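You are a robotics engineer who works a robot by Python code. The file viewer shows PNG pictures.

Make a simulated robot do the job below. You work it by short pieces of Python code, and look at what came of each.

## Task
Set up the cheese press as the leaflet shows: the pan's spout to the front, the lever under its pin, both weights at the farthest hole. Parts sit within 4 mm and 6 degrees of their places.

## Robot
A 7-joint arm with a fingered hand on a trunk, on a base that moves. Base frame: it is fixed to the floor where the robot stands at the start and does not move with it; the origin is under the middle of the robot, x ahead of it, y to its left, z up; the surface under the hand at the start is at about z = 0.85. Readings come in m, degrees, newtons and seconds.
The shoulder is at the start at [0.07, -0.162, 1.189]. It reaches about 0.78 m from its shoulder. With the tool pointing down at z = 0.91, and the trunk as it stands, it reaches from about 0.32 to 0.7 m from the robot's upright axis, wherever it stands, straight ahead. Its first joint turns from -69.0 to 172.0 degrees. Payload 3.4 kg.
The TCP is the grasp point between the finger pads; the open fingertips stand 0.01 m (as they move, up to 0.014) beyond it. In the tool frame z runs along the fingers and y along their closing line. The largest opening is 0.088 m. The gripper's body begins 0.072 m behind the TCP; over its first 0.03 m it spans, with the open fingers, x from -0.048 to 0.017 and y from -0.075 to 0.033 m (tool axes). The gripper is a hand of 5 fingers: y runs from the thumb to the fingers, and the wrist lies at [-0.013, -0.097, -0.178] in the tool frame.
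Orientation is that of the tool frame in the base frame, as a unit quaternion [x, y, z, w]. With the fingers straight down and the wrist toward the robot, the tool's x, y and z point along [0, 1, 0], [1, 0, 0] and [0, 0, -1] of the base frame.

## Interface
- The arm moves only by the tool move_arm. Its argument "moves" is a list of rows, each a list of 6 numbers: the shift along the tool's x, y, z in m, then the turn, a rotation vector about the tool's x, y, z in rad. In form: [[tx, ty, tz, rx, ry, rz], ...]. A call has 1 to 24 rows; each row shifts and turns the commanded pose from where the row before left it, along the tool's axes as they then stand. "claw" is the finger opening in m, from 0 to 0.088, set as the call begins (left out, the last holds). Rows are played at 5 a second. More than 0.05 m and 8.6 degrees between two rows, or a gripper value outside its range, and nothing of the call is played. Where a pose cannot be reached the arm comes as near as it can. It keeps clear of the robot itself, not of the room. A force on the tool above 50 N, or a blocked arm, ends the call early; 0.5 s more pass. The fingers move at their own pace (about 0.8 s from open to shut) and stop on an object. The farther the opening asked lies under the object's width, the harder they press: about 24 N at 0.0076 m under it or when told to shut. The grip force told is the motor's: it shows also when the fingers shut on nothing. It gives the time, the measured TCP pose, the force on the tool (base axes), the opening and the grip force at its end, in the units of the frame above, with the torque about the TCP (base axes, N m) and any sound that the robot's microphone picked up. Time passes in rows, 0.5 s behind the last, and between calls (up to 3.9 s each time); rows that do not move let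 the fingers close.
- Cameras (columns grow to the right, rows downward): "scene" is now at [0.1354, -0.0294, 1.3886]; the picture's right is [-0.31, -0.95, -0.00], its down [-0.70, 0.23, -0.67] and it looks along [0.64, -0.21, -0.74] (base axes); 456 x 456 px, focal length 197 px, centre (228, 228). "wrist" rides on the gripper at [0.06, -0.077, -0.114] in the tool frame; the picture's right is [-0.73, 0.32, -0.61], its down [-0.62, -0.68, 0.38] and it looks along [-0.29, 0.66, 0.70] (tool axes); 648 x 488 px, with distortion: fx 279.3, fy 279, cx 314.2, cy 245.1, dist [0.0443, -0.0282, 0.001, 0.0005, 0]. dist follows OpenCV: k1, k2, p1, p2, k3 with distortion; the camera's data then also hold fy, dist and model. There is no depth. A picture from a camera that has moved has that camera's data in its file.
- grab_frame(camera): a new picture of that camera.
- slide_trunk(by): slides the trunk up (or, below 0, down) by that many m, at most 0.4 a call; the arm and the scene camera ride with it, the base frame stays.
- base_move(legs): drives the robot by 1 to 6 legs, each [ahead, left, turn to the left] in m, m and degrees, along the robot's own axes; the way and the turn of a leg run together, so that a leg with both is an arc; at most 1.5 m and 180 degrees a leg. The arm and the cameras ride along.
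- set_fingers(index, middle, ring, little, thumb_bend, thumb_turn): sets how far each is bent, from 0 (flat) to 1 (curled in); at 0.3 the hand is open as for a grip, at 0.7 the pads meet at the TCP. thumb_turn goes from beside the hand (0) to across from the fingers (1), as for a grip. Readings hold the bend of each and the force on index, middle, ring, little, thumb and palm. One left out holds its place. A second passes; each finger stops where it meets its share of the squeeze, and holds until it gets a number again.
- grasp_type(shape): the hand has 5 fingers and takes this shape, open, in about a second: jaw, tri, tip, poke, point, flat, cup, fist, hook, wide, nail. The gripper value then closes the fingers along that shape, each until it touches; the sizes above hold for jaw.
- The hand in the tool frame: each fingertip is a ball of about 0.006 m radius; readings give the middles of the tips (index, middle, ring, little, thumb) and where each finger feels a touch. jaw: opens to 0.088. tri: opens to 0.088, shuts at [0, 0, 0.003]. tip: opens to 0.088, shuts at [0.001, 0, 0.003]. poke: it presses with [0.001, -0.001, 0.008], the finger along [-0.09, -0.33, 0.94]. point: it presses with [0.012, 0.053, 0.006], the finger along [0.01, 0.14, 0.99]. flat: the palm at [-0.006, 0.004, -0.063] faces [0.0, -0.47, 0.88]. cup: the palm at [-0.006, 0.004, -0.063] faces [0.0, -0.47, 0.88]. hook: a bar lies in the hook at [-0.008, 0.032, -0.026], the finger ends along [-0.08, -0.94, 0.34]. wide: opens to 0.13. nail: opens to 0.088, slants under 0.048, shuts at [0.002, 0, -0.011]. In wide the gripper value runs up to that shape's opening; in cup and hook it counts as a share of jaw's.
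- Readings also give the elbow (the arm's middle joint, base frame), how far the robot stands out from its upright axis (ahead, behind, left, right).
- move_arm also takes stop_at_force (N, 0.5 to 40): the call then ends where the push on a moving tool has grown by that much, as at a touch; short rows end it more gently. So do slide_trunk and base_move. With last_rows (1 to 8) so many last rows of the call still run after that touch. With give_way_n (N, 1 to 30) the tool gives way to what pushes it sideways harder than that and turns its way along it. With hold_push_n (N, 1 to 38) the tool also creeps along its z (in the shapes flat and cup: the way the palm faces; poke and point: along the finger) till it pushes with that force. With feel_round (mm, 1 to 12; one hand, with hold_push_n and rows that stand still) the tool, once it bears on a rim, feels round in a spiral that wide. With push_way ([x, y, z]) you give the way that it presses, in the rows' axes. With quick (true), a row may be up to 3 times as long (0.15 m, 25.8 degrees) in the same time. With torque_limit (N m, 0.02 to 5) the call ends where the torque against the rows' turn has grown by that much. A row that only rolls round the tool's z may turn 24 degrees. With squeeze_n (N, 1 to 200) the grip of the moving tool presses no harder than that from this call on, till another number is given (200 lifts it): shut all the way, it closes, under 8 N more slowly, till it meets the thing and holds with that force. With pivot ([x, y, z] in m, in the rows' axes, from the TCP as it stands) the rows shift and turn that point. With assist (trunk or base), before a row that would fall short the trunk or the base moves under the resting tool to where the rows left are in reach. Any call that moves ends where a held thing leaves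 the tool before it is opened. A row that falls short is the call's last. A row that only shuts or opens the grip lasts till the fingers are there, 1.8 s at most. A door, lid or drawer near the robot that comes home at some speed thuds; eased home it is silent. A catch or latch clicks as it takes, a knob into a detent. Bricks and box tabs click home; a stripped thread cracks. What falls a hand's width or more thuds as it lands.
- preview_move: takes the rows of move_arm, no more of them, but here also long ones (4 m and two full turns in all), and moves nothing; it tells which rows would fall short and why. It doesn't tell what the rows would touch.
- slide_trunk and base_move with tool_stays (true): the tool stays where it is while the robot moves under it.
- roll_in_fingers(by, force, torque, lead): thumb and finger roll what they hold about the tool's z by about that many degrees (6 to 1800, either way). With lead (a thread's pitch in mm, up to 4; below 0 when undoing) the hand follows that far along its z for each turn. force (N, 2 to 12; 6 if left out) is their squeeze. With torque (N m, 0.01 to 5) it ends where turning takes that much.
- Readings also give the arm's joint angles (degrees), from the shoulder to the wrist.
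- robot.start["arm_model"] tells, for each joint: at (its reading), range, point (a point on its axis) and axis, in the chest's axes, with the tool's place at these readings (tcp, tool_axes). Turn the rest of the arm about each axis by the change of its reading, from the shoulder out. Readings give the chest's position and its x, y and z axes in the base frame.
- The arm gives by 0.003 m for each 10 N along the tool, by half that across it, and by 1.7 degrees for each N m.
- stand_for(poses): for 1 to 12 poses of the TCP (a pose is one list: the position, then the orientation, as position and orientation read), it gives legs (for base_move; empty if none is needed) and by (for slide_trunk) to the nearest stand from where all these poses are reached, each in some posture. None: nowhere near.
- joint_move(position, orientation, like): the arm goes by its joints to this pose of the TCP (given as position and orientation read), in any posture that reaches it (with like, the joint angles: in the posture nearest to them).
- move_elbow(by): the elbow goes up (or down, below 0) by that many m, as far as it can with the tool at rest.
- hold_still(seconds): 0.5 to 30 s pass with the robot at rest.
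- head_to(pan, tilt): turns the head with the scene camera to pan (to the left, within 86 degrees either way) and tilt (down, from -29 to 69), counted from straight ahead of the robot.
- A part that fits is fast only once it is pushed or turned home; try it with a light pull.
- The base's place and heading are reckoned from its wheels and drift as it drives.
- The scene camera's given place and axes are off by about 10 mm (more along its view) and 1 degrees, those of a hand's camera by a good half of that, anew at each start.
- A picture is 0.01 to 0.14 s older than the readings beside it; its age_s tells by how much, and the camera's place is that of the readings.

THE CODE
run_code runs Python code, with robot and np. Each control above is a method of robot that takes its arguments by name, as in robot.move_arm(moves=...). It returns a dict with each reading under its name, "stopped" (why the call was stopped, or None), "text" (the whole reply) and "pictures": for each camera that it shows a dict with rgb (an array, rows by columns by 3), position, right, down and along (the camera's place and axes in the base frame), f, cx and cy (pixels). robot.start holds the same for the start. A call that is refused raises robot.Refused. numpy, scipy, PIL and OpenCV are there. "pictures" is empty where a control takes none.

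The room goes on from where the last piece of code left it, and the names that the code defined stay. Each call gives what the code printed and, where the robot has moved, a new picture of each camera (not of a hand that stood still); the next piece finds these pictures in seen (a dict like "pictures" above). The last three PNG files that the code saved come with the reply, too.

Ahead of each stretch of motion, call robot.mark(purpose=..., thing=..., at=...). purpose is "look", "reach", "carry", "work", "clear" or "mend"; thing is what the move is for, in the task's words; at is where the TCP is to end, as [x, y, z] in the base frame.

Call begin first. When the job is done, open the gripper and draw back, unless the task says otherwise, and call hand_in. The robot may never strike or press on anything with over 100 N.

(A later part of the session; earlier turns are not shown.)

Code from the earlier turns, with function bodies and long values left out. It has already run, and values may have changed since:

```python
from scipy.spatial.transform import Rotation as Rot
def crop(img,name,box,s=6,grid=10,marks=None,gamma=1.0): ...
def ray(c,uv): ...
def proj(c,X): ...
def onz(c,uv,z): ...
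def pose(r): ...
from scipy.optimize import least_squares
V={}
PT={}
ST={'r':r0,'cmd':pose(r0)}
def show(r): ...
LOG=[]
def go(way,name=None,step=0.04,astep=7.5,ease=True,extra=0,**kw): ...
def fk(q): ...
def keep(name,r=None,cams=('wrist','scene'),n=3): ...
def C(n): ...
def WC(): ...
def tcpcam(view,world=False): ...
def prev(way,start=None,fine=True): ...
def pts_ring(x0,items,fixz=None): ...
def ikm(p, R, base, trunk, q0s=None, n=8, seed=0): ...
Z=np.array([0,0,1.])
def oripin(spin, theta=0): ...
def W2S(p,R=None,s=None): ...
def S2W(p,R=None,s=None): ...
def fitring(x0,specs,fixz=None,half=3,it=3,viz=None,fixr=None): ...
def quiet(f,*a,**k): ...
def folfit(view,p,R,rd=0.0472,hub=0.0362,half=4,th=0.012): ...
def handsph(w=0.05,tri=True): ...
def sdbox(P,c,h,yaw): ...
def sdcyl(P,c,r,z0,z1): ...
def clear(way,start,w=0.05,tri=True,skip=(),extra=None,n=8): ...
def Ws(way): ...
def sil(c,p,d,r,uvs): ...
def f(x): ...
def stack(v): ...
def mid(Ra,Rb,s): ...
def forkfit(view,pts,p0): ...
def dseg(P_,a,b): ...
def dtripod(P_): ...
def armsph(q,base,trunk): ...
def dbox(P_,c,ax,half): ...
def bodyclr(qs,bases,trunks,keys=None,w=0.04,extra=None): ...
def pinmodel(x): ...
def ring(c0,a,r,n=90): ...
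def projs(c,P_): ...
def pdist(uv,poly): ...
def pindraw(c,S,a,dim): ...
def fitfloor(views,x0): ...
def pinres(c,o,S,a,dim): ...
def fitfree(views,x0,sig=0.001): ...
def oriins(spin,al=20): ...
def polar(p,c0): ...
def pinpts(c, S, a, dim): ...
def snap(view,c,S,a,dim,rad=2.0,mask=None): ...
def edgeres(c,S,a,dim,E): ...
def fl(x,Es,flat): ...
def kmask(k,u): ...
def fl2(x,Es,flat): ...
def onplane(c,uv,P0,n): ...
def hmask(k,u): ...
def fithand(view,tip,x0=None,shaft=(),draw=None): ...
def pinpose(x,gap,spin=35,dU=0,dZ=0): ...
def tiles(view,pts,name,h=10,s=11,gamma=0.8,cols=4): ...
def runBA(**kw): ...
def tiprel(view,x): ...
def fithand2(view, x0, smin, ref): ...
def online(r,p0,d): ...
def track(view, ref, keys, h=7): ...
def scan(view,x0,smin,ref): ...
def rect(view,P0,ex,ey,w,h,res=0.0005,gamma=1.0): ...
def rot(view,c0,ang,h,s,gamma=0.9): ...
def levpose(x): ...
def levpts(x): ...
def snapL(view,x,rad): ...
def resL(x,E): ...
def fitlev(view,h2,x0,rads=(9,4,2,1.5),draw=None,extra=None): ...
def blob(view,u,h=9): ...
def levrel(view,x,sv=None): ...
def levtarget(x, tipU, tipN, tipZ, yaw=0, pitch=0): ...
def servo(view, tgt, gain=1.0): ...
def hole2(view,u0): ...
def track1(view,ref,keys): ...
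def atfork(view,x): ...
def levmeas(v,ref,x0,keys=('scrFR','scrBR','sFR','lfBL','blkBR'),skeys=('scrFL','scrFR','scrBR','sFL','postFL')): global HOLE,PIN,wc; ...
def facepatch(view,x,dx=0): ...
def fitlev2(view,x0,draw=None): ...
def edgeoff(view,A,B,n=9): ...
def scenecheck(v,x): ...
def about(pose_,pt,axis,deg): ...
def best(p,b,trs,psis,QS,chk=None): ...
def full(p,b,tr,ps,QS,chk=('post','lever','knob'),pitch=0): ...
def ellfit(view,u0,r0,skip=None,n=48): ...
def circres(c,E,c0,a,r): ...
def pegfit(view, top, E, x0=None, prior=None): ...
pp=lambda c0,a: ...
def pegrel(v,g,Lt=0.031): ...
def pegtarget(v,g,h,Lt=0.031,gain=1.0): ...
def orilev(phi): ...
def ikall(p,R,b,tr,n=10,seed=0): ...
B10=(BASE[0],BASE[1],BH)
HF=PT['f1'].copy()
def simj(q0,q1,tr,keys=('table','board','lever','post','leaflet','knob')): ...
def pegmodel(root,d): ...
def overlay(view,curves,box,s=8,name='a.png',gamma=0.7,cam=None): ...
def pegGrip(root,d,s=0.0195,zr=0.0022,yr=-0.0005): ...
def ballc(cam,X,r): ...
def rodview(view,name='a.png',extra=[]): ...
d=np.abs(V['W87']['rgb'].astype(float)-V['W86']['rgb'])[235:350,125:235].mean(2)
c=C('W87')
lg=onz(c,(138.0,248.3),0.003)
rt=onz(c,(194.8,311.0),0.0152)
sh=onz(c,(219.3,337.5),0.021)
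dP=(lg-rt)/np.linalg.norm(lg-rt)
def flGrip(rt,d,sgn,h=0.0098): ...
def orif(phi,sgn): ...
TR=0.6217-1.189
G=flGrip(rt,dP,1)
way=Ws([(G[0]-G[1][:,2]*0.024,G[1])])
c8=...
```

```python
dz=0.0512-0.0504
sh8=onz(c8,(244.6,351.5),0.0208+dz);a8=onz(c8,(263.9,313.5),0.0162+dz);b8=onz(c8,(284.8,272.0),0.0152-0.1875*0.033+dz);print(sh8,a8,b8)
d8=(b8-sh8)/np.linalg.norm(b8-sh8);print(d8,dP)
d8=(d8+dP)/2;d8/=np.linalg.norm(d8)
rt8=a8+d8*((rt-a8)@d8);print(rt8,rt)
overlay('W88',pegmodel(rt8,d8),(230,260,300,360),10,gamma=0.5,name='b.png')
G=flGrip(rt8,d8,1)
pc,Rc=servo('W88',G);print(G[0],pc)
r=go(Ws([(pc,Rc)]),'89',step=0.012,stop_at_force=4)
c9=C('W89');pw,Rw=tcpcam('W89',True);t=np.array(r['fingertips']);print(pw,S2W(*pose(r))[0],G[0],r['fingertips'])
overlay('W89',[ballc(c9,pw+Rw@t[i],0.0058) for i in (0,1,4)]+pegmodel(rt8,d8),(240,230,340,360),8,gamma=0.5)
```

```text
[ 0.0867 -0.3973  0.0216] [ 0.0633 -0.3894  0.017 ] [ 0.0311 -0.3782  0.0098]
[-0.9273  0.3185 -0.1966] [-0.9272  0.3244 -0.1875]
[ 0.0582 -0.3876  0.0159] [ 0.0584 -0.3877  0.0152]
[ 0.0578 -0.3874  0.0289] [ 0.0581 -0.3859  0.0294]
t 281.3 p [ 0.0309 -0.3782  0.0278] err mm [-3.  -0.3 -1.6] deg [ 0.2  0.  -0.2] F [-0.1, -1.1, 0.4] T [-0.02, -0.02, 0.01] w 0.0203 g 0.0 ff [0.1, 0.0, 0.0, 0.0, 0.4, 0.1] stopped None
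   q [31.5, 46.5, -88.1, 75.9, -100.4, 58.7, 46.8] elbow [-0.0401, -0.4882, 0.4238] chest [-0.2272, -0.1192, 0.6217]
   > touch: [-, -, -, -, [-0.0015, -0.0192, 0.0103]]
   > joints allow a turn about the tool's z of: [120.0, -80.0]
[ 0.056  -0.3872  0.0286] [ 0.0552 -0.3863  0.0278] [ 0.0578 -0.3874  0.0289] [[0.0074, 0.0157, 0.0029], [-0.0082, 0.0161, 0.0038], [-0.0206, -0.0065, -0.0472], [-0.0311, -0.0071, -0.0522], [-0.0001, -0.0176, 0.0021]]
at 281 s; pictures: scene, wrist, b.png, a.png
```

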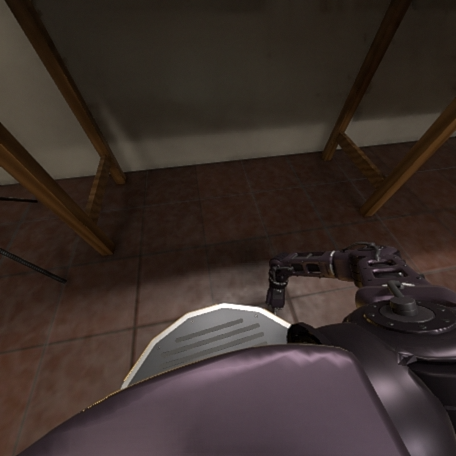

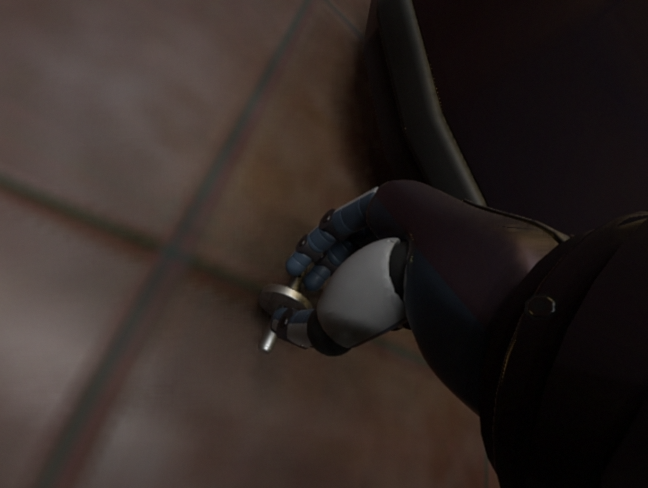

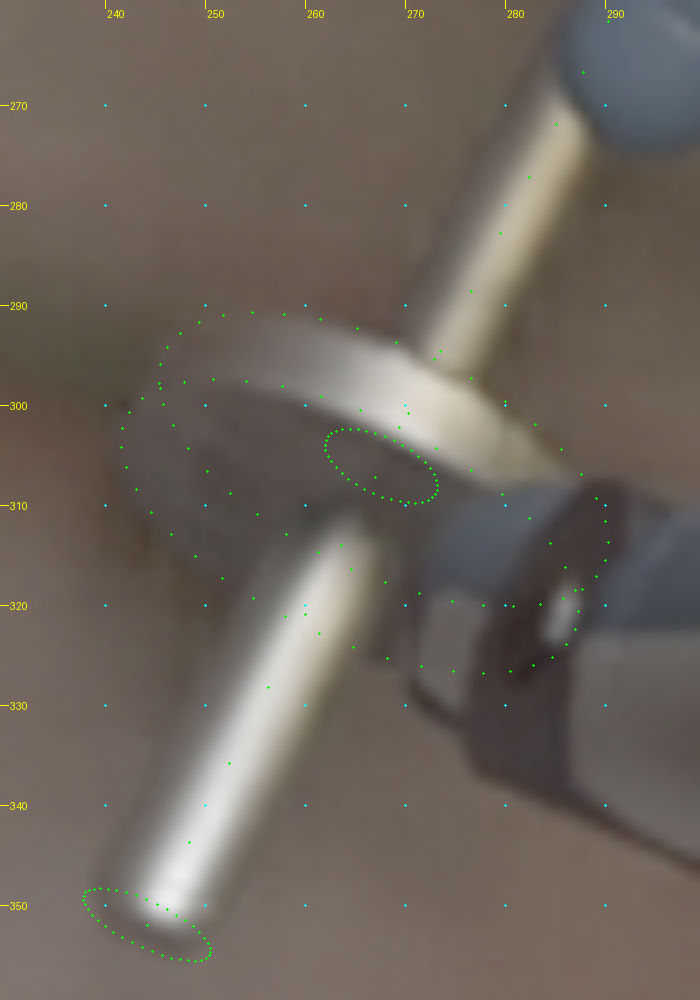

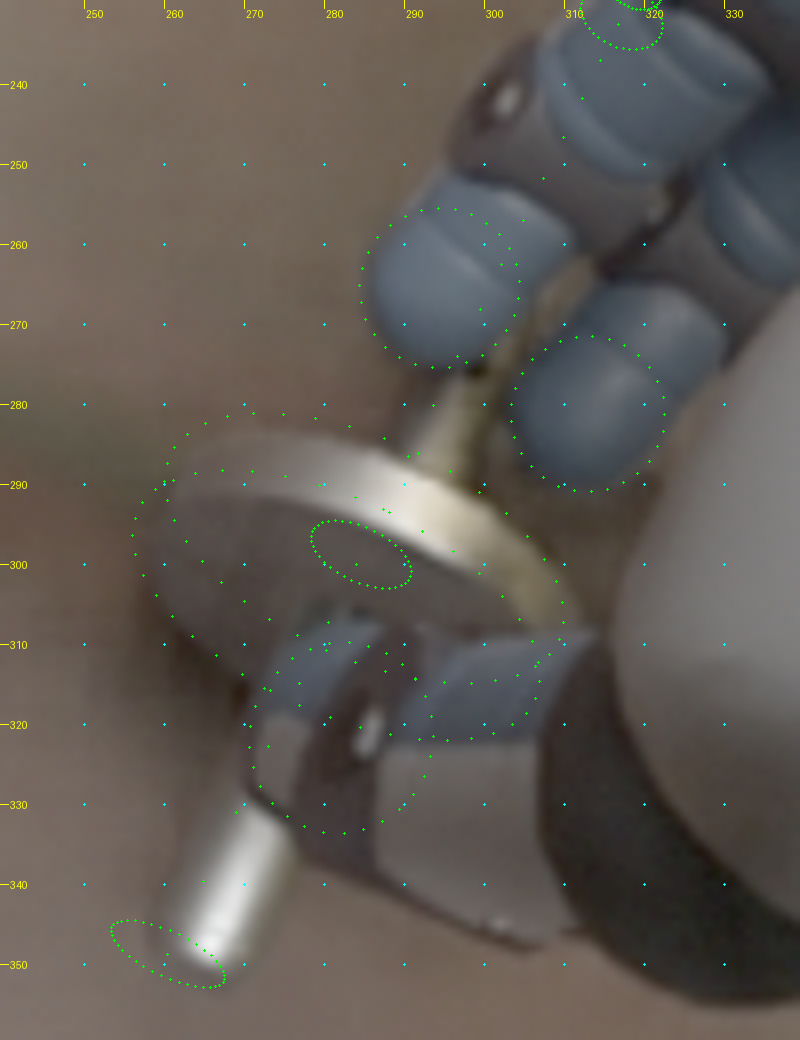

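```python
wc=WC()
def pegT(root,d): return pegmodel(np.array(root,float),np.array(d,float))
crop(V['W89']['rgb'],'a.png',(248,255,322,358),11,gamma=0.45,grid=5)
print(wc['position'])
for z in (0.0118,0.0128,0.0138):
    print(z,[onplane(wc,u,np.array([0,0,z]),Z).round(4) for u in ((264.3,349.5),(272.3,333),(295.0,285.0),(309,263.5))])
```

```text
[ 0.0554 -0.0802 -0.1207]
0.0118 [array([-0.0019, -0.0304,  0.0118]), array([-0.002 , -0.0211,  0.0118]), array([-0.0021,  0.0114,  0.0118]), array([-0.0045,  0.0315,  0.0118])]
0.0128 [array([-0.0023, -0.0301,  0.0128]), array([-0.0025, -0.0207,  0.0128]), array([-0.0025,  0.0121,  0.0128]), array([-0.005 ,  0.0323,  0.0128])]
0.0138 [array([-0.0028, -0.0297,  0.0138]), array([-0.0029, -0.0202,  0.0138]), array([-0.0029,  0.0128,  0.0138]), array([-0.0054,  0.0332,  0.0138])]
at 281 s; pictures: a.png
```

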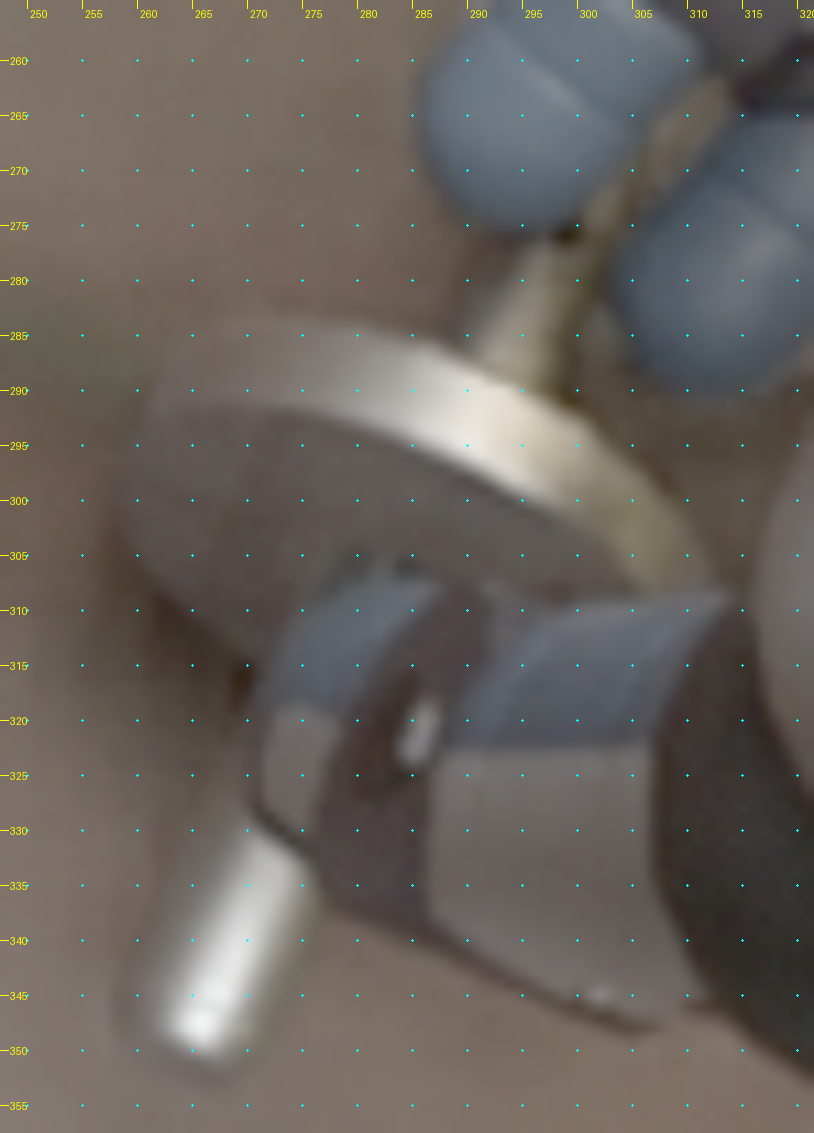

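```python
p0,R0=ST['cmd']
r=go([(p0+R0@[-0.0005,0,-0.0015],R0),(p0+R0@[-0.0021,-0.0008,-0.0015],R0),(p0+R0@[-0.0021,-0.0008,-0.0003],R0)],'90',step=0.0016,ease=False)
crop(V['W90']['rgb'],'a.png',(248,255,322,358),11,gamma=0.45,grid=5)
print(tcpcam('W90',True)[0],S2W(*pose(r))[0])
```

```text
t 282.3 p [ 0.0335 -0.3756  0.029 ] err mm [-1.8  0.6 -0.8] deg [ 0.2  0.  -0.2] F [-0.5, -0.3, 0.3] T [0.02, -0.01, -0.02] w 0.0204 g 0.1 ff [0.0, 0.0, 0.0, 0.0, 0.2, 0.0] stopped None
   q [31.7, 46.3, -88.1, 75.9, -100.5, 58.9, 47.0] elbow [-0.0418, -0.4896, 0.4201] chest [-0.2272, -0.1192, 0.6217]
   > joints allow a turn about the tool's z of: [120.0, -80.0]
[ 0.0584 -0.3854  0.03  ] [ 0.0577 -0.3837  0.029 ]
at 282 s; pictures: scene, wrist, a.png
```

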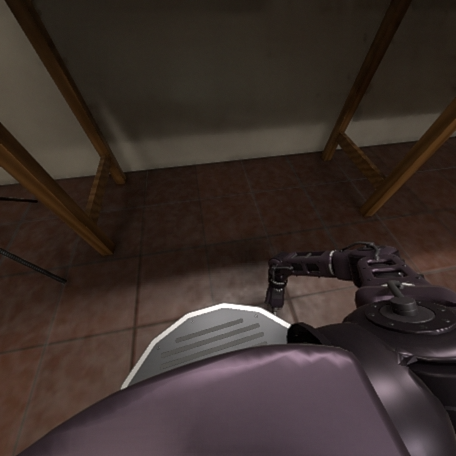

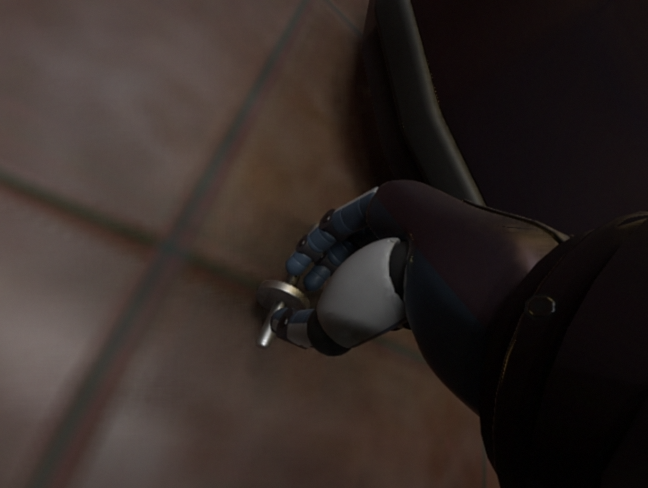

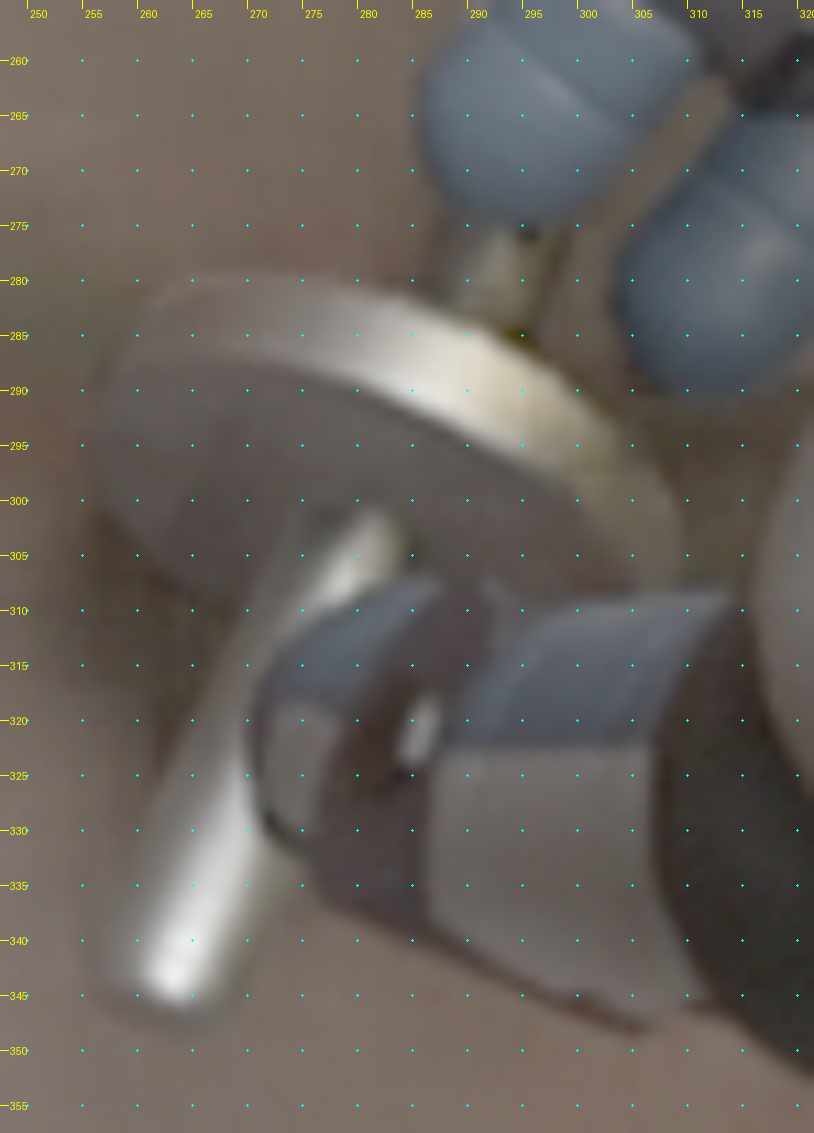

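```python
p0,R0=ST['cmd']
r=go([(p0+R0@[-0.0003,0,0.001],R0)],claw=0.0,squeeze_n=7.5,extra=5)
print(r['fingertips'])
keep('91',n=2)
crop(V['W91']['rgb'],'a.png',(248,235,330,358),9,gamma=0.45,grid=5)
```

```text
t 284.0 p [ 0.0344 -0.3765  0.0279] err mm [-1.2 -0.5 -0.9] deg [ 0.1 -0.  -0.2] F [0.4, -0.3, 2.4] T [0.01, -0.01, 0.0] w 0.0023 g 5.3 ff [2.3, 3.4, 0.0, 0.0, 9.0, 0.0] stopped None
   q [31.8, 46.1, -88.1, 75.4, -100.4, 58.9, 46.7] elbow [-0.0393, -0.4876, 0.4219] chest [-0.2272, -0.1192, 0.6217]
   > mean force: [0.09, -0.18, 1.37]
   > touch: [[0.0068, 0.0011, 0.004], [-0.007, -0.0002, 0.0038], -, -, [-0.0001, -0.0069, 0.005]]
   > joints allow a turn about the tool's z of: [120.0, -80.0]
[[0.0074, 0.0052, 0.0027], [-0.0078, 0.0037, 0.0033], [-0.0207, -0.006, -0.051], [-0.0303, -0.0059, -0.0549], [-0.0002, -0.009, 0.0019]]
at 284 s; pictures: scene, wrist, a.png
```

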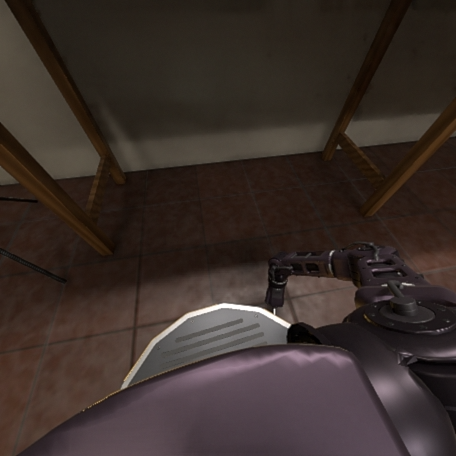

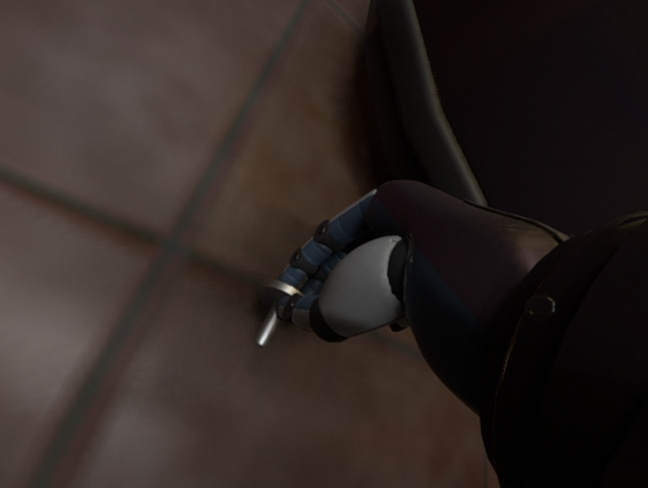

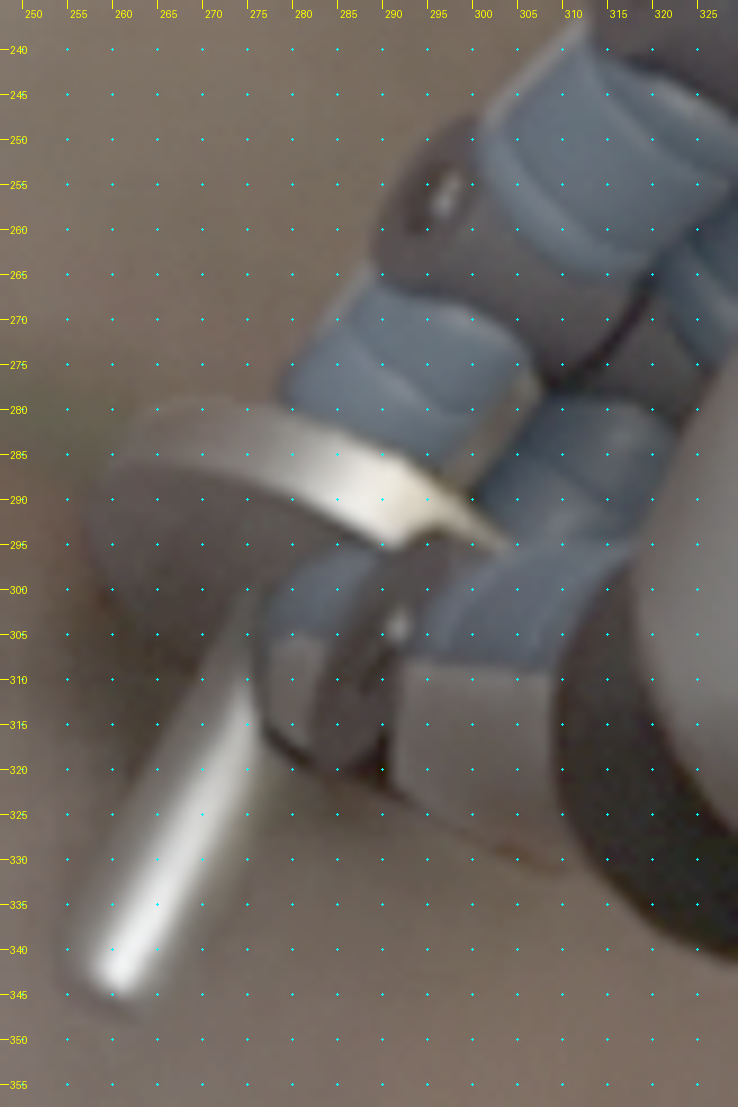

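```python
robot.mark(purpose='mend',thing='peg',at=W2S(HF+[0,0,0.04]).round(3).tolist())
pc,Rc=S2W(*ST['cmd'])
r=go(Ws([(pc+[0,0,0.022],Rc)]),step=0.007)
print(r['fingertips'])
keep('92',n=2)
crop(V['W92']['rgb'],'a.png',(248,235,330,358),9,gamma=0.45,grid=5)
```

```text
t 285.5 p [ 0.034  -0.3774  0.0496] err mm [-1.6 -1.4 -1.2] deg [ 0.2  0.  -0.2] F [0.2, -0.3, -0.1] T [0.02, 0.0, 0.0] w 0.0021 g 7.7 ff [2.6, 4.1, 0.0, 0.0, 7.5, 0.0] stopped None
   q [33.0, 49.4, -88.0, 82.0, -101.3, 60.7, 50.1] elbow [-0.0425, -0.4995, 0.4335] chest [-0.2271, -0.1193, 0.6217]
   > touch: [[0.008, 0.0005, 0.0035], [-0.0073, 0.001, 0.0032], -, -, [0.0001, -0.0047, 0.0028]]
   > joints allow a turn about the tool's z of: [120.0, -80.0]
[[0.0078, 0.0054, 0.0021], [-0.0063, 0.0041, 0.0034], [-0.0207, -0.0039, -0.0543], [-0.0317, -0.0045, -0.059], [-0.0002, -0.009, 0.0019]]
at 286 s; pictures: scene, wrist, a.png
```

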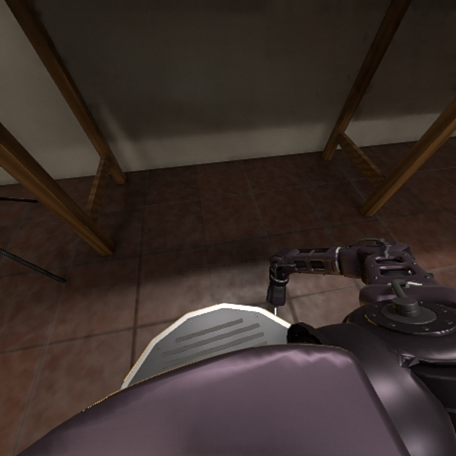

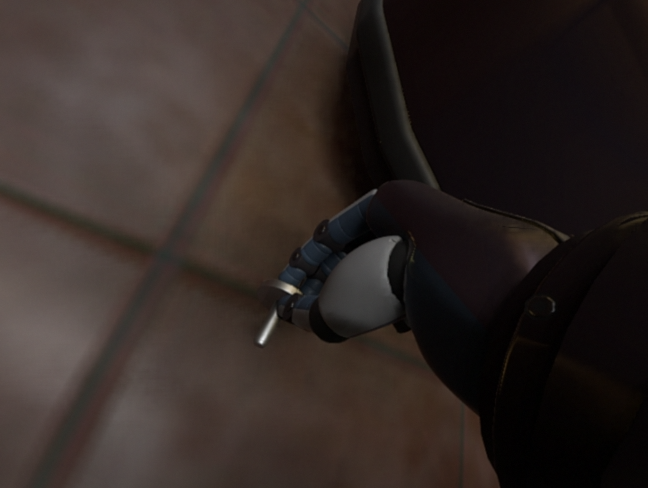

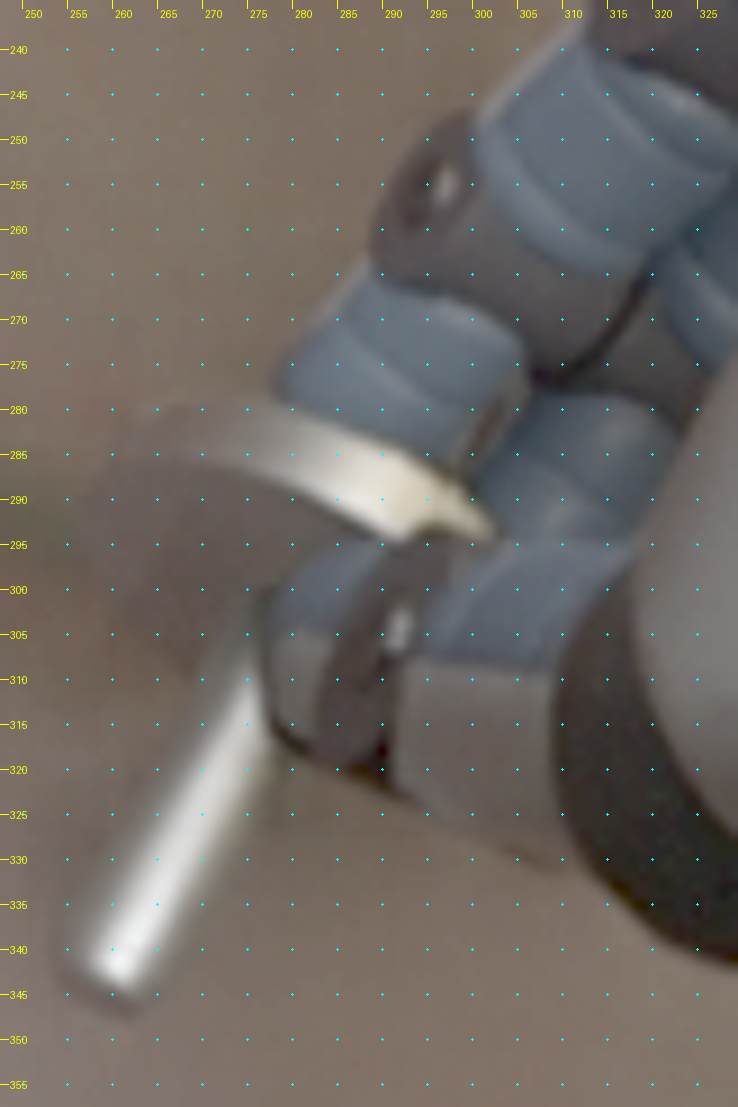

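```python
def orip(phi,down=0):
    R=orif(phi,1);return Rot.from_rotvec(R[:,0]*np.radians(down)).as_matrix()@R
print(orip(0,35).round(2))
q0=np.array(ST['r']['joint angles'])
for tr in (0.0,0.08,0.15):
  for phi in (-6,5,20):
    B_=ikm(HF+[-0.013,0,0.035],orip(phi),B10,tr,[[25,15,-25,95,-90,-30,95]])
    A_=ikm(HF+[-0.05,-0.005,0.10],orip(phi,30),B10,tr,[B_[1]])
    print(tr,phi,'B',B_[0],B_[1],B_[2].round(2),'A',A_[0],A_[1],A_[2].round(2))
    simj(q0,A_[1],tr)
```

```text
[[ 0.    0.57  0.82]
 [ 1.    0.    0.  ]
 [ 0.    0.82 -0.57]]
0.0 -6 B 40.5 [ 27.  20. -28. 103. -84. -36.  95.] [ 0.23 -0.26  0.94] A 12.3 [ 37.   2.  -8. 127. -13. -69.  10.] [ 0.28 -0.17  0.96]
  dev 0.256 from [ 0.058 -0.386  0.618] to [ 0.372 -0.274  1.193] min [ 0.058 -0.386  0.618] max [ 0.394 -0.071  1.21 ] {'table': (0.041, 10, 38), 'board': (0.04, 10, 38), 'post': (0.129, 14, 18), 'knob': (0.135, 15, 18), 'lever': (0.036, 17, 38)}
0.0 5 B 40.7 [ 26.  23. -24. 103. -89. -24. 110.] [ 0.22 -0.27  0.94] A 17.0 [ 46.  38. -30. 127.   1. -63.  47.] [ 0.27 -0.34  1.03]
  dev 0.189 from [ 0.058 -0.386  0.618] to [ 0.371 -0.269  1.192] min [ 0.058 -0.386  0.618] max [ 0.395 -0.157  1.192] {'table': (0.02, 11, 38), 'board': (0.018, 12, 38), 'lever': (0.014, 21, 38)}
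0.0 20 B 27.6 [ 37.  41. -42.  99. -98. -31. 144.] [ 0.23 -0.35  1.  ] A 21.9 [ 58.  57. -46. 122.  10. -39.  63.] [ 0.24 -0.41  1.11]
  dev 0.149 from [ 0.058 -0.386  0.618] to [ 0.372 -0.273  1.202] min [ 0.058 -0.386  0.618] max [ 0.386 -0.21   1.202] {'table': (0.021, 13, 38), 'board': (0.019, 14, 38), 'lever': (0.015, 22, 26)}
0.08 -6 B 38.5 [  23.   20.  -32.   92. -104.  -42.  117.] [ 0.21 -0.26  1.01] A 18.5 [ 25.  10. -14. 126. -19. -56.  25.] [ 0.22 -0.21  1.  ]
  dev 0.239 from [ 0.058 -0.386  0.698] to [ 0.37  -0.27   1.203] min [ 0.058 -0.386  0.698] max [ 0.381 -0.079  1.211] {'table': (0.084, 10, 38), 'board': (0.083, 10, 38), 'post': (0.148, 16, 18), 'knob': (0.148, 16, 18), 'lever': (0.061, 18, 38)}
0.08 5 B 38.5 [  24.   27.  -34.   92. -109.  -38.  134.] [ 0.21 -0.29  1.02] A 18.7 [ 26.  24. -16. 125.  -4. -50.  31.] [ 0.22 -0.28  1.02]
  dev 0.207 from [ 0.058 -0.386  0.698] to [ 0.372 -0.271  1.198] min [ 0.058 -0.386  0.698] max [ 0.383 -0.119  1.198] {'table': (0.077, 10, 38), 'board': (0.074, 11, 38), 'post': (0.181, 16, 18), 'knob': (0.186, 16, 18), 'lever': (0.045, 20, 38)}
0.08 20 B 12.1 [  32.   37.  -45.   88. -117.  -40.  160.] [ 0.22 -0.33  1.06] A 23.5 [ 36.  51. -34. 120.  -0. -32.  59.] [ 0.21 -0.39  1.12]
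  dev 0.147 from [ 0.058 -0.386  0.698] to [ 0.374 -0.279  1.197] min [ 0.058 -0.386  0.698] max [ 0.376 -0.197  1.197] {'table': (0.066, 12, 38), 'board': (0.062, 13, 38), 'lever': (0.037, 22, 26)}
0.15 -6 B 25.2 [  25.   22.  -43.   79. -110.  -56.  130.] [ 0.21 -0.26  1.08] A 23.9 [ 17.  16. -19. 120. -31. -46.  42.] [ 0.18 -0.24  1.06]
  dev 0.223 from [ 0.058 -0.386  0.768] to [ 0.372 -0.274  1.201] min [ 0.058 -0.386  0.768] max [ 0.377 -0.095  1.204] {'table': (0.116, 10, 38), 'board': (0.113, 11, 38), 'post': (0.168, 18, 18), 'knob': (0.168, 17, 18), 'lever': (0.072, 20, 38)}
0.15 5 B 25.8 [  29.   29.  -51.   78. -110.  -55.  143.] [ 0.22 -0.3   1.1 ] A 24.1 [ 22.  35. -29. 120. -24. -42.  58.] [ 0.19 -0.33  1.11]
  dev 0.176 from [ 0.058 -0.386  0.768] to [ 0.371 -0.272  1.199] min [ 0.058 -0.386  0.768] max [ 0.372 -0.149  1.199] {'table': (0.109, 11, 38), 'board': (0.104, 12, 38), 'lever': (0.06, 22, 38)}
0.15 20 B 7.6 [  38.   36.  -64.   74. -114.  -58.  164.] [ 0.24 -0.33  1.14] A 28.8 [ 35.  54. -48. 115. -32. -28.  90.] [ 0.2  -0.4   1.19]
  dev 0.121 from [ 0.058 -0.386  0.768] to [ 0.372 -0.274  1.195] min [ 0.058 -0.386  0.768] max [ 0.372 -0.216  1.195] {'table': (0.098, 13, 38), 'board': (0.092, 14, 38), 'lever': (0.052, 24, 26)}
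at 286 s; pictures: none, as the robot has not moved
```

```python
for tr in (0.12,):
  for off,dn in (([-0.13,-0.01,0.08],20),([-0.11,-0.01,0.09],25),([-0.10,-0.02,0.07],15)):
    A_=ikm(HF+off,orip(3,dn),B10,tr,[[22,30,-29,120,-40,-42,70]]);print(A_)
    simj(q0,A_[1],tr)
r=robot.slide_trunk(by=0.4);ST['r']=r;ST['cmd']=pose(r);show(r)
if r['finger forces'][4]>3:
    r=robot.slide_trunk(by=0.29);ST['r']=r;ST['cmd']=pose(r);show(r)
keep('93',n=2)
crop(V['W93']['rgb'],'a.png',(248,235,330,358),9,gamma=0.45,grid=5)
```

```text
(np.float64(10.5), array([  5.,  37., -26., 133., -49., -42.,  72.]), array([ 0.1177, -0.3389,  1.0583]))
  dev 0.196 from [ 0.058 -0.386  0.738] to [ 0.292 -0.279  1.173] min [ 0.058 -0.386  0.738] max [ 0.296 -0.135  1.173] {'table': (0.127, 13, 38), 'board': (0.126, 14, 38), 'lever': (0.113, 25, 26)}
(np.float64(10.7), array([  9.,  32., -21., 133., -30., -43.,  54.]), array([ 0.1389, -0.318 ,  1.0497]))
  dev 0.205 from [ 0.058 -0.386  0.738] to [ 0.311 -0.278  1.184] min [ 0.058 -0.386  0.738] max [ 0.317 -0.122  1.184] {'table': (0.124, 11, 38), 'board': (0.123, 13, 38), 'lever': (0.1, 24, 38)}
(np.float64(20.9), array([  5.,  32., -22., 123., -63., -31.,  84.]), array([ 0.1209, -0.3175,  1.0452]))
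  dev 0.199 from [ 0.058 -0.386  0.738] to [ 0.32  -0.288  1.164] min [ 0.058 -0.386  0.738] max [ 0.322 -0.139  1.164] {'table': (0.109, 14, 38), 'board': (0.107, 15, 38), 'lever': (0.086, 26, 26)}
t 290.8 p [ 0.0335 -0.3762  0.4487] err mm [0. 0. 0.] deg [0. 0. 0.] F [-0.8, -0.1, -0.1] T [-0.03, -0.01, -0.07] w 0.0025 g 7.3 ff [2.3, 4.5, 0.0, 0.1, 7.8, 0.0] stopped None
   q [33.6, 49.3, -89.0, 81.9, -100.9, 60.3, 50.2] elbow [-0.0366, -0.4967, 0.8353] chest [-0.2275, -0.1201, 1.0209]
   > touch: [[0.0083, 0.0008, 0.003], [-0.007, -0.0008, 0.0026], -, -, [-0.0003, -0.0045, 0.0031]]
t 295.0 p [ 0.0345 -0.3778  0.7393] err mm [0. 0. 0.] deg [0. 0. 0.] F [0.7, -0.3, -0.6] T [0.0, -0.02, 0.0] w 0.0025 g 8.0 ff [2.3, 4.2, 0.0, 0.1, 7.7, 0.1] stopped None
   q [33.5, 49.5, -88.7, 82.4, -101.1, 60.5, 50.5] elbow [-0.0395, -0.498, 1.1272] chest [-0.2268, -0.1204, 1.3105]
   > touch: [[0.0076, 0.0009, 0.0031], [-0.0076, -0.0003, 0.0029], -, -, [-0.0006, -0.0049, 0.0029]]
at 295 s; pictures: scene, wrist, a.png
```

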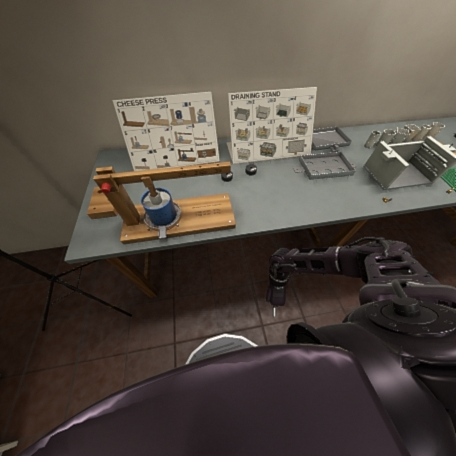

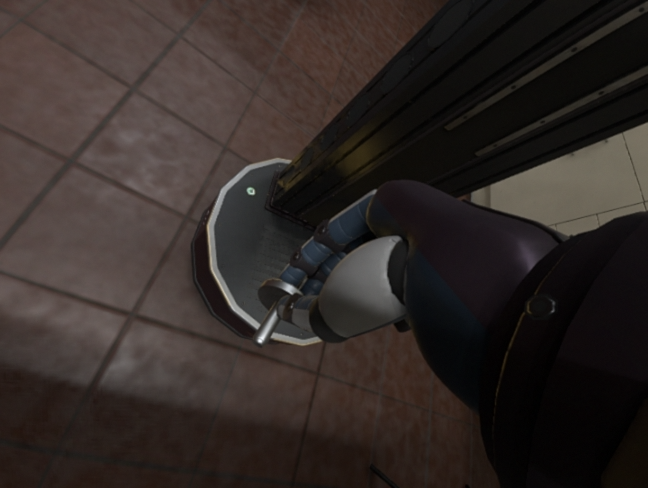

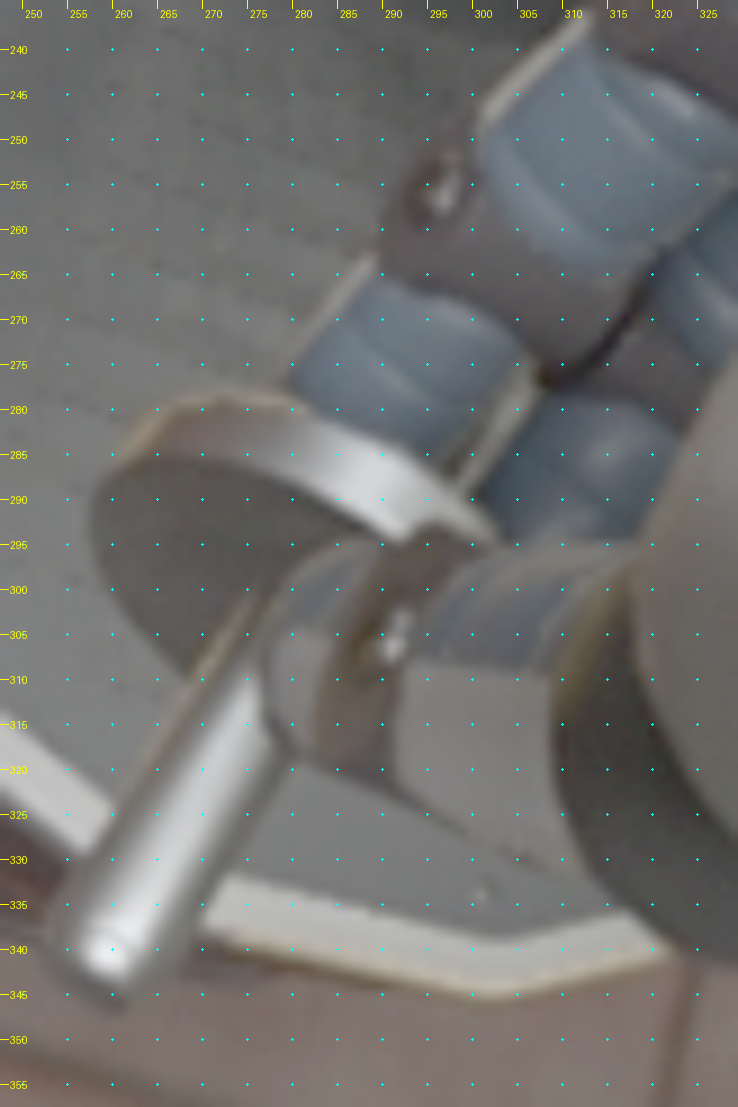

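```python
TR=1.3105-1.189;q0=np.array(ST['r']['joint angles'])
PHI=8
pa,Ra=HF+[-0.095,-0.025,0.08],orip(PHI,18)
A_=ikm(pa,Ra,B10,TR,[[22,30,-29,120,-40,-42,70]]);print(A_,ikm(HF+[-0.013,0,0.02],orip(PHI),B10,TR,[[25,25,-35,90,-100,-40,130]]))
simj(q0,A_[1],TR)
ps,Rs=W2S(pa,Ra)
r=robot.joint_move(position=ps.tolist(),orientation=Rot.from_matrix(Rs).as_quat().tolist(),like=A_[1].tolist());ST['r']=r;ST['cmd']=(ps,Rs);show(r)
keep('94',n=3)
crop(V['W94']['rgb'],'a.png',(248,235,330,358),9,gamma=0.6,grid=5)
```

```text
(np.float64(19.9), array([  7.,  36., -19., 124., -48., -27.,  77.]), array([ 0.1264, -0.3364,  1.0599])) (np.float64(26.4), array([  29.,   31.,  -50.,   81., -111.,  -52.,  146.]), array([ 0.2203, -0.3041,  1.0793]))
  dev 0.192 from [ 0.058 -0.385  0.741] to [ 0.327 -0.296  1.18 ] min [ 0.058 -0.385  0.741] max [ 0.328 -0.151  1.18 ] {'table': (0.111, 13, 38), 'board': (0.109, 15, 38), 'lever': (0.084, 26, 38)}
t 298.9 p [ 0.3026 -0.2877  1.1756] err mm [-0.1  0.2 -1.2] deg [ 0.2 -0.2 -0.1] F [0.1, -0.3, -0.5] T [-0.02, -0.01, -0.01] w 0.0025 g 7.3 ff [2.7, 3.7, 0.0, 0.0, 7.2, 0.0] stopped None
   q [12.9, 45.5, -31.6, 124.0, -56.6, -37.1, 92.2] elbow [-0.0875, -0.4917, 1.0948] chest [-0.2261, -0.1201, 1.3124]
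   > touch: [[0.0082, 0.002, 0.0031], [-0.0079, 0.0009, 0.003], -, -, [-0.001, -0.0042, 0.0029]]
at 299 s; pictures: scene, wrist, a.png
```

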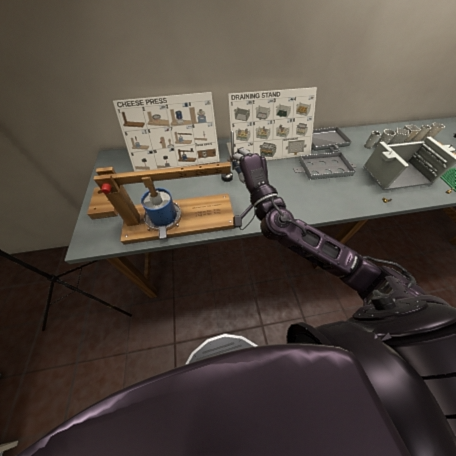

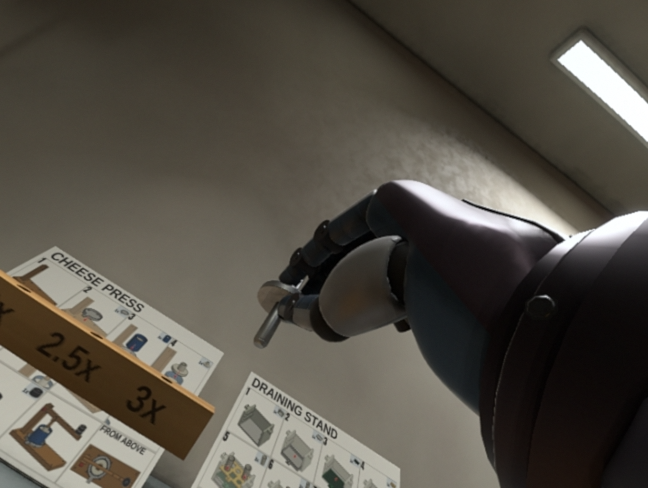

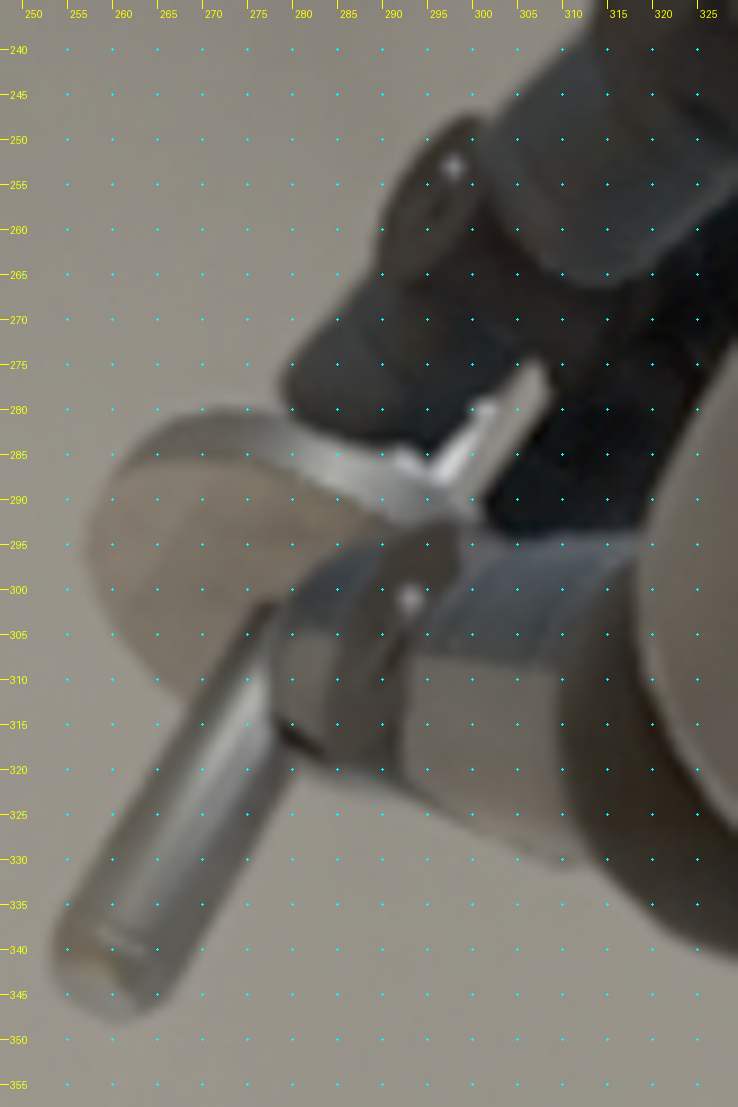

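```python
from scipy.ndimage import map_coordinates,gaussian_filter
def edge(img,p,n,w=2.5,sg=0.6):
    p=np.array(p,float);n=np.array(n,float);n/=np.linalg.norm(n);t=np.array([-n[1],n[0]]);s=np.arange(-w,w+1e-9,0.1)
    g=0
    prof=np.zeros((len(s),3))
    for a in(-1,0,1):
        Q=p+np.outer(s,n)+a*t*0.7
        for k in range(3): prof[:,k]+=map_coordinates(img[:,:,k].astype(float),[Q[:,1],Q[:,0]],order=3)
    prof=gaussian_filter(prof,(sg*10,0),mode='nearest');g=np.linalg.norm(np.gradient(prof,axis=0),axis=1)
    i=g.argmax();return p+s[i]*n
def pegres(x,cam,E):
    root=x[:3];d=np.array([x[3],1,x[4]]);d/=np.linalg.norm(d);rf,rr=x[5],x[6]
    a=np.cross(d,Z);a/=np.linalg.norm(a);b=np.cross(d,a);t=np.linspace(0,2*np.pi,240);circ=np.outer(np.cos(t),a)+np.outer(np.sin(t),b)
    def dist(cu,pts):
        P_=proj(cam,cu);o=[]
        for u in pts:
            i=np.linalg.norm(P_[:-1]-u,axis=1).argmin();tt=P_[i+1]-P_[i-1 if i else -2];tt/=np.linalg.norm(tt);o.append(np.cross(tt,u-P_[i]))
        return o
    res=dist(root+circ*rf,E['top'])+dist(root-d*x[7]+circ*rf,E['bot'])
    for u in E['rod']:
        o,v=ray(cam,u);n=np.cross(v,d);n/=np.linalg.norm(n);res.append((abs((o-root)@n)-rr)*1800)
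    res+=dist(root-d*x[8]+circ*x[9],E.get('end',[]))
    return np.array(res),root,d
def pegfit2(view,E,zp=0.0133,verbose=True):
    def f(x):
        res,root,d=pegres(x,wc,E);m=root-d*x[7]/2;ym=m[1]-(d[0]*(0-m[0])+d[2]*(0.003-m[2]))/d[1]
        return np.r_[res/0.3,(ym+0.0018)/0.0006,(m[2]-zp)/0.0008,(x[5]-0.0152)/0.0004,(x[6]-0.004)/0.0002,(x[7]-0.0048)/0.0006,(x[8]-0.031)/0.001,(x[9]-0.003)/0.0005]
    s=least_squares(f,[0,0.001,0.013,0,0,0.015,0.004,0.005,0.031,0.003],x_scale=0.001,diff_step=None);res,root,d=pegres(s.x,wc,E)
    cov=np.linalg.inv(s.jac.T@s.jac)
    if verbose: print('x',s.x.round(4),'sd',np.sqrt(np.diag(cov)).round(4),'\nres',res.round(1),'pri',f(s.x)[-7:].round(1),'tip',(root-d*s.x[8]).round(4))
    return root,d,s.x
img=V['W94']['rgb'];cf=np.array([280,300.])
E0=dict(top=[(263,282.7),(266,281),(269,280.1),(272,279.8),(276,280.1)],bot=[(257.3,292),(257,296),(258,300.5),(260,304.5),(263,308.3),(266,311.3),(264,285.8),(268,285.3),(272,285.6),(276,286.5),(280,288),(284,290)],
 rod=[(255.5,334.7),(258.5,330),(261.5,325),(264.5,320),(267,316),(272,308),(268,342),(271,337),(274,331.7),(277,326.3),(279,323)],end=[(255.5,346),(259,348),(262,348)])
def refine(img,E0,shift=(0,0)):
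    E={}
    for k,pts in E0.items():
        E[k]=[]
        for u in pts:
            u=np.array(u)+shift
            n={'rod':np.array([0.86,0.52]),'end':u-np.array([260,342.])-shift}.get(k)
            if n is None:
                v=u-(cf+shift);e1=np.array([0.89,0.45]);e2=np.array([-0.45,0.89]);n=e1*(v@e1)/27**2+e2*(v@e2+ (0 if k=='top' else -3))/11**2
            E[k].append(edge(img,u,n,w=1.6))
    return E
E=refine(img,E0)
rT,dT,xT=pegfit2('W94',E)
overlay('W94',pegmodel(rT,dT),(248,255,322,358),10,gamma=0.6,cam=wc)
crop(V['W94']['rgb'],'b.png',(70,320,230,470),6,grid=10,marks=proj(C('W94'),[PT['f1'],PT['f2']]))
```

```text
x [-0.0006  0.0001  0.0133 -0.0891  0.0377  0.0155  0.0038  0.0044  0.0304  0.0027] sd [0.0003 0.0004 0.0006 0.0071 0.0091 0.0002 0.0001 0.0002 0.0003 0.0003] 
res [-0.2 -0.   0.2 -0.1  0.1  0.  -0.1 -0.  -0.   0.1  0.  -0.1  0.1  0.3  0.5 -0.6 -0.2  0.2  0.1  0.  -0.1 -0.1 -0.2  0.  -0.   0.  -0.1 -0.  -0.  -0.   0.1] pri [ 0.2 -0.1  0.7 -0.8 -0.6 -0.6 -0.6] tip [ 0.0021 -0.0302  0.0122]
at 299 s; pictures: a.png, b.png
```

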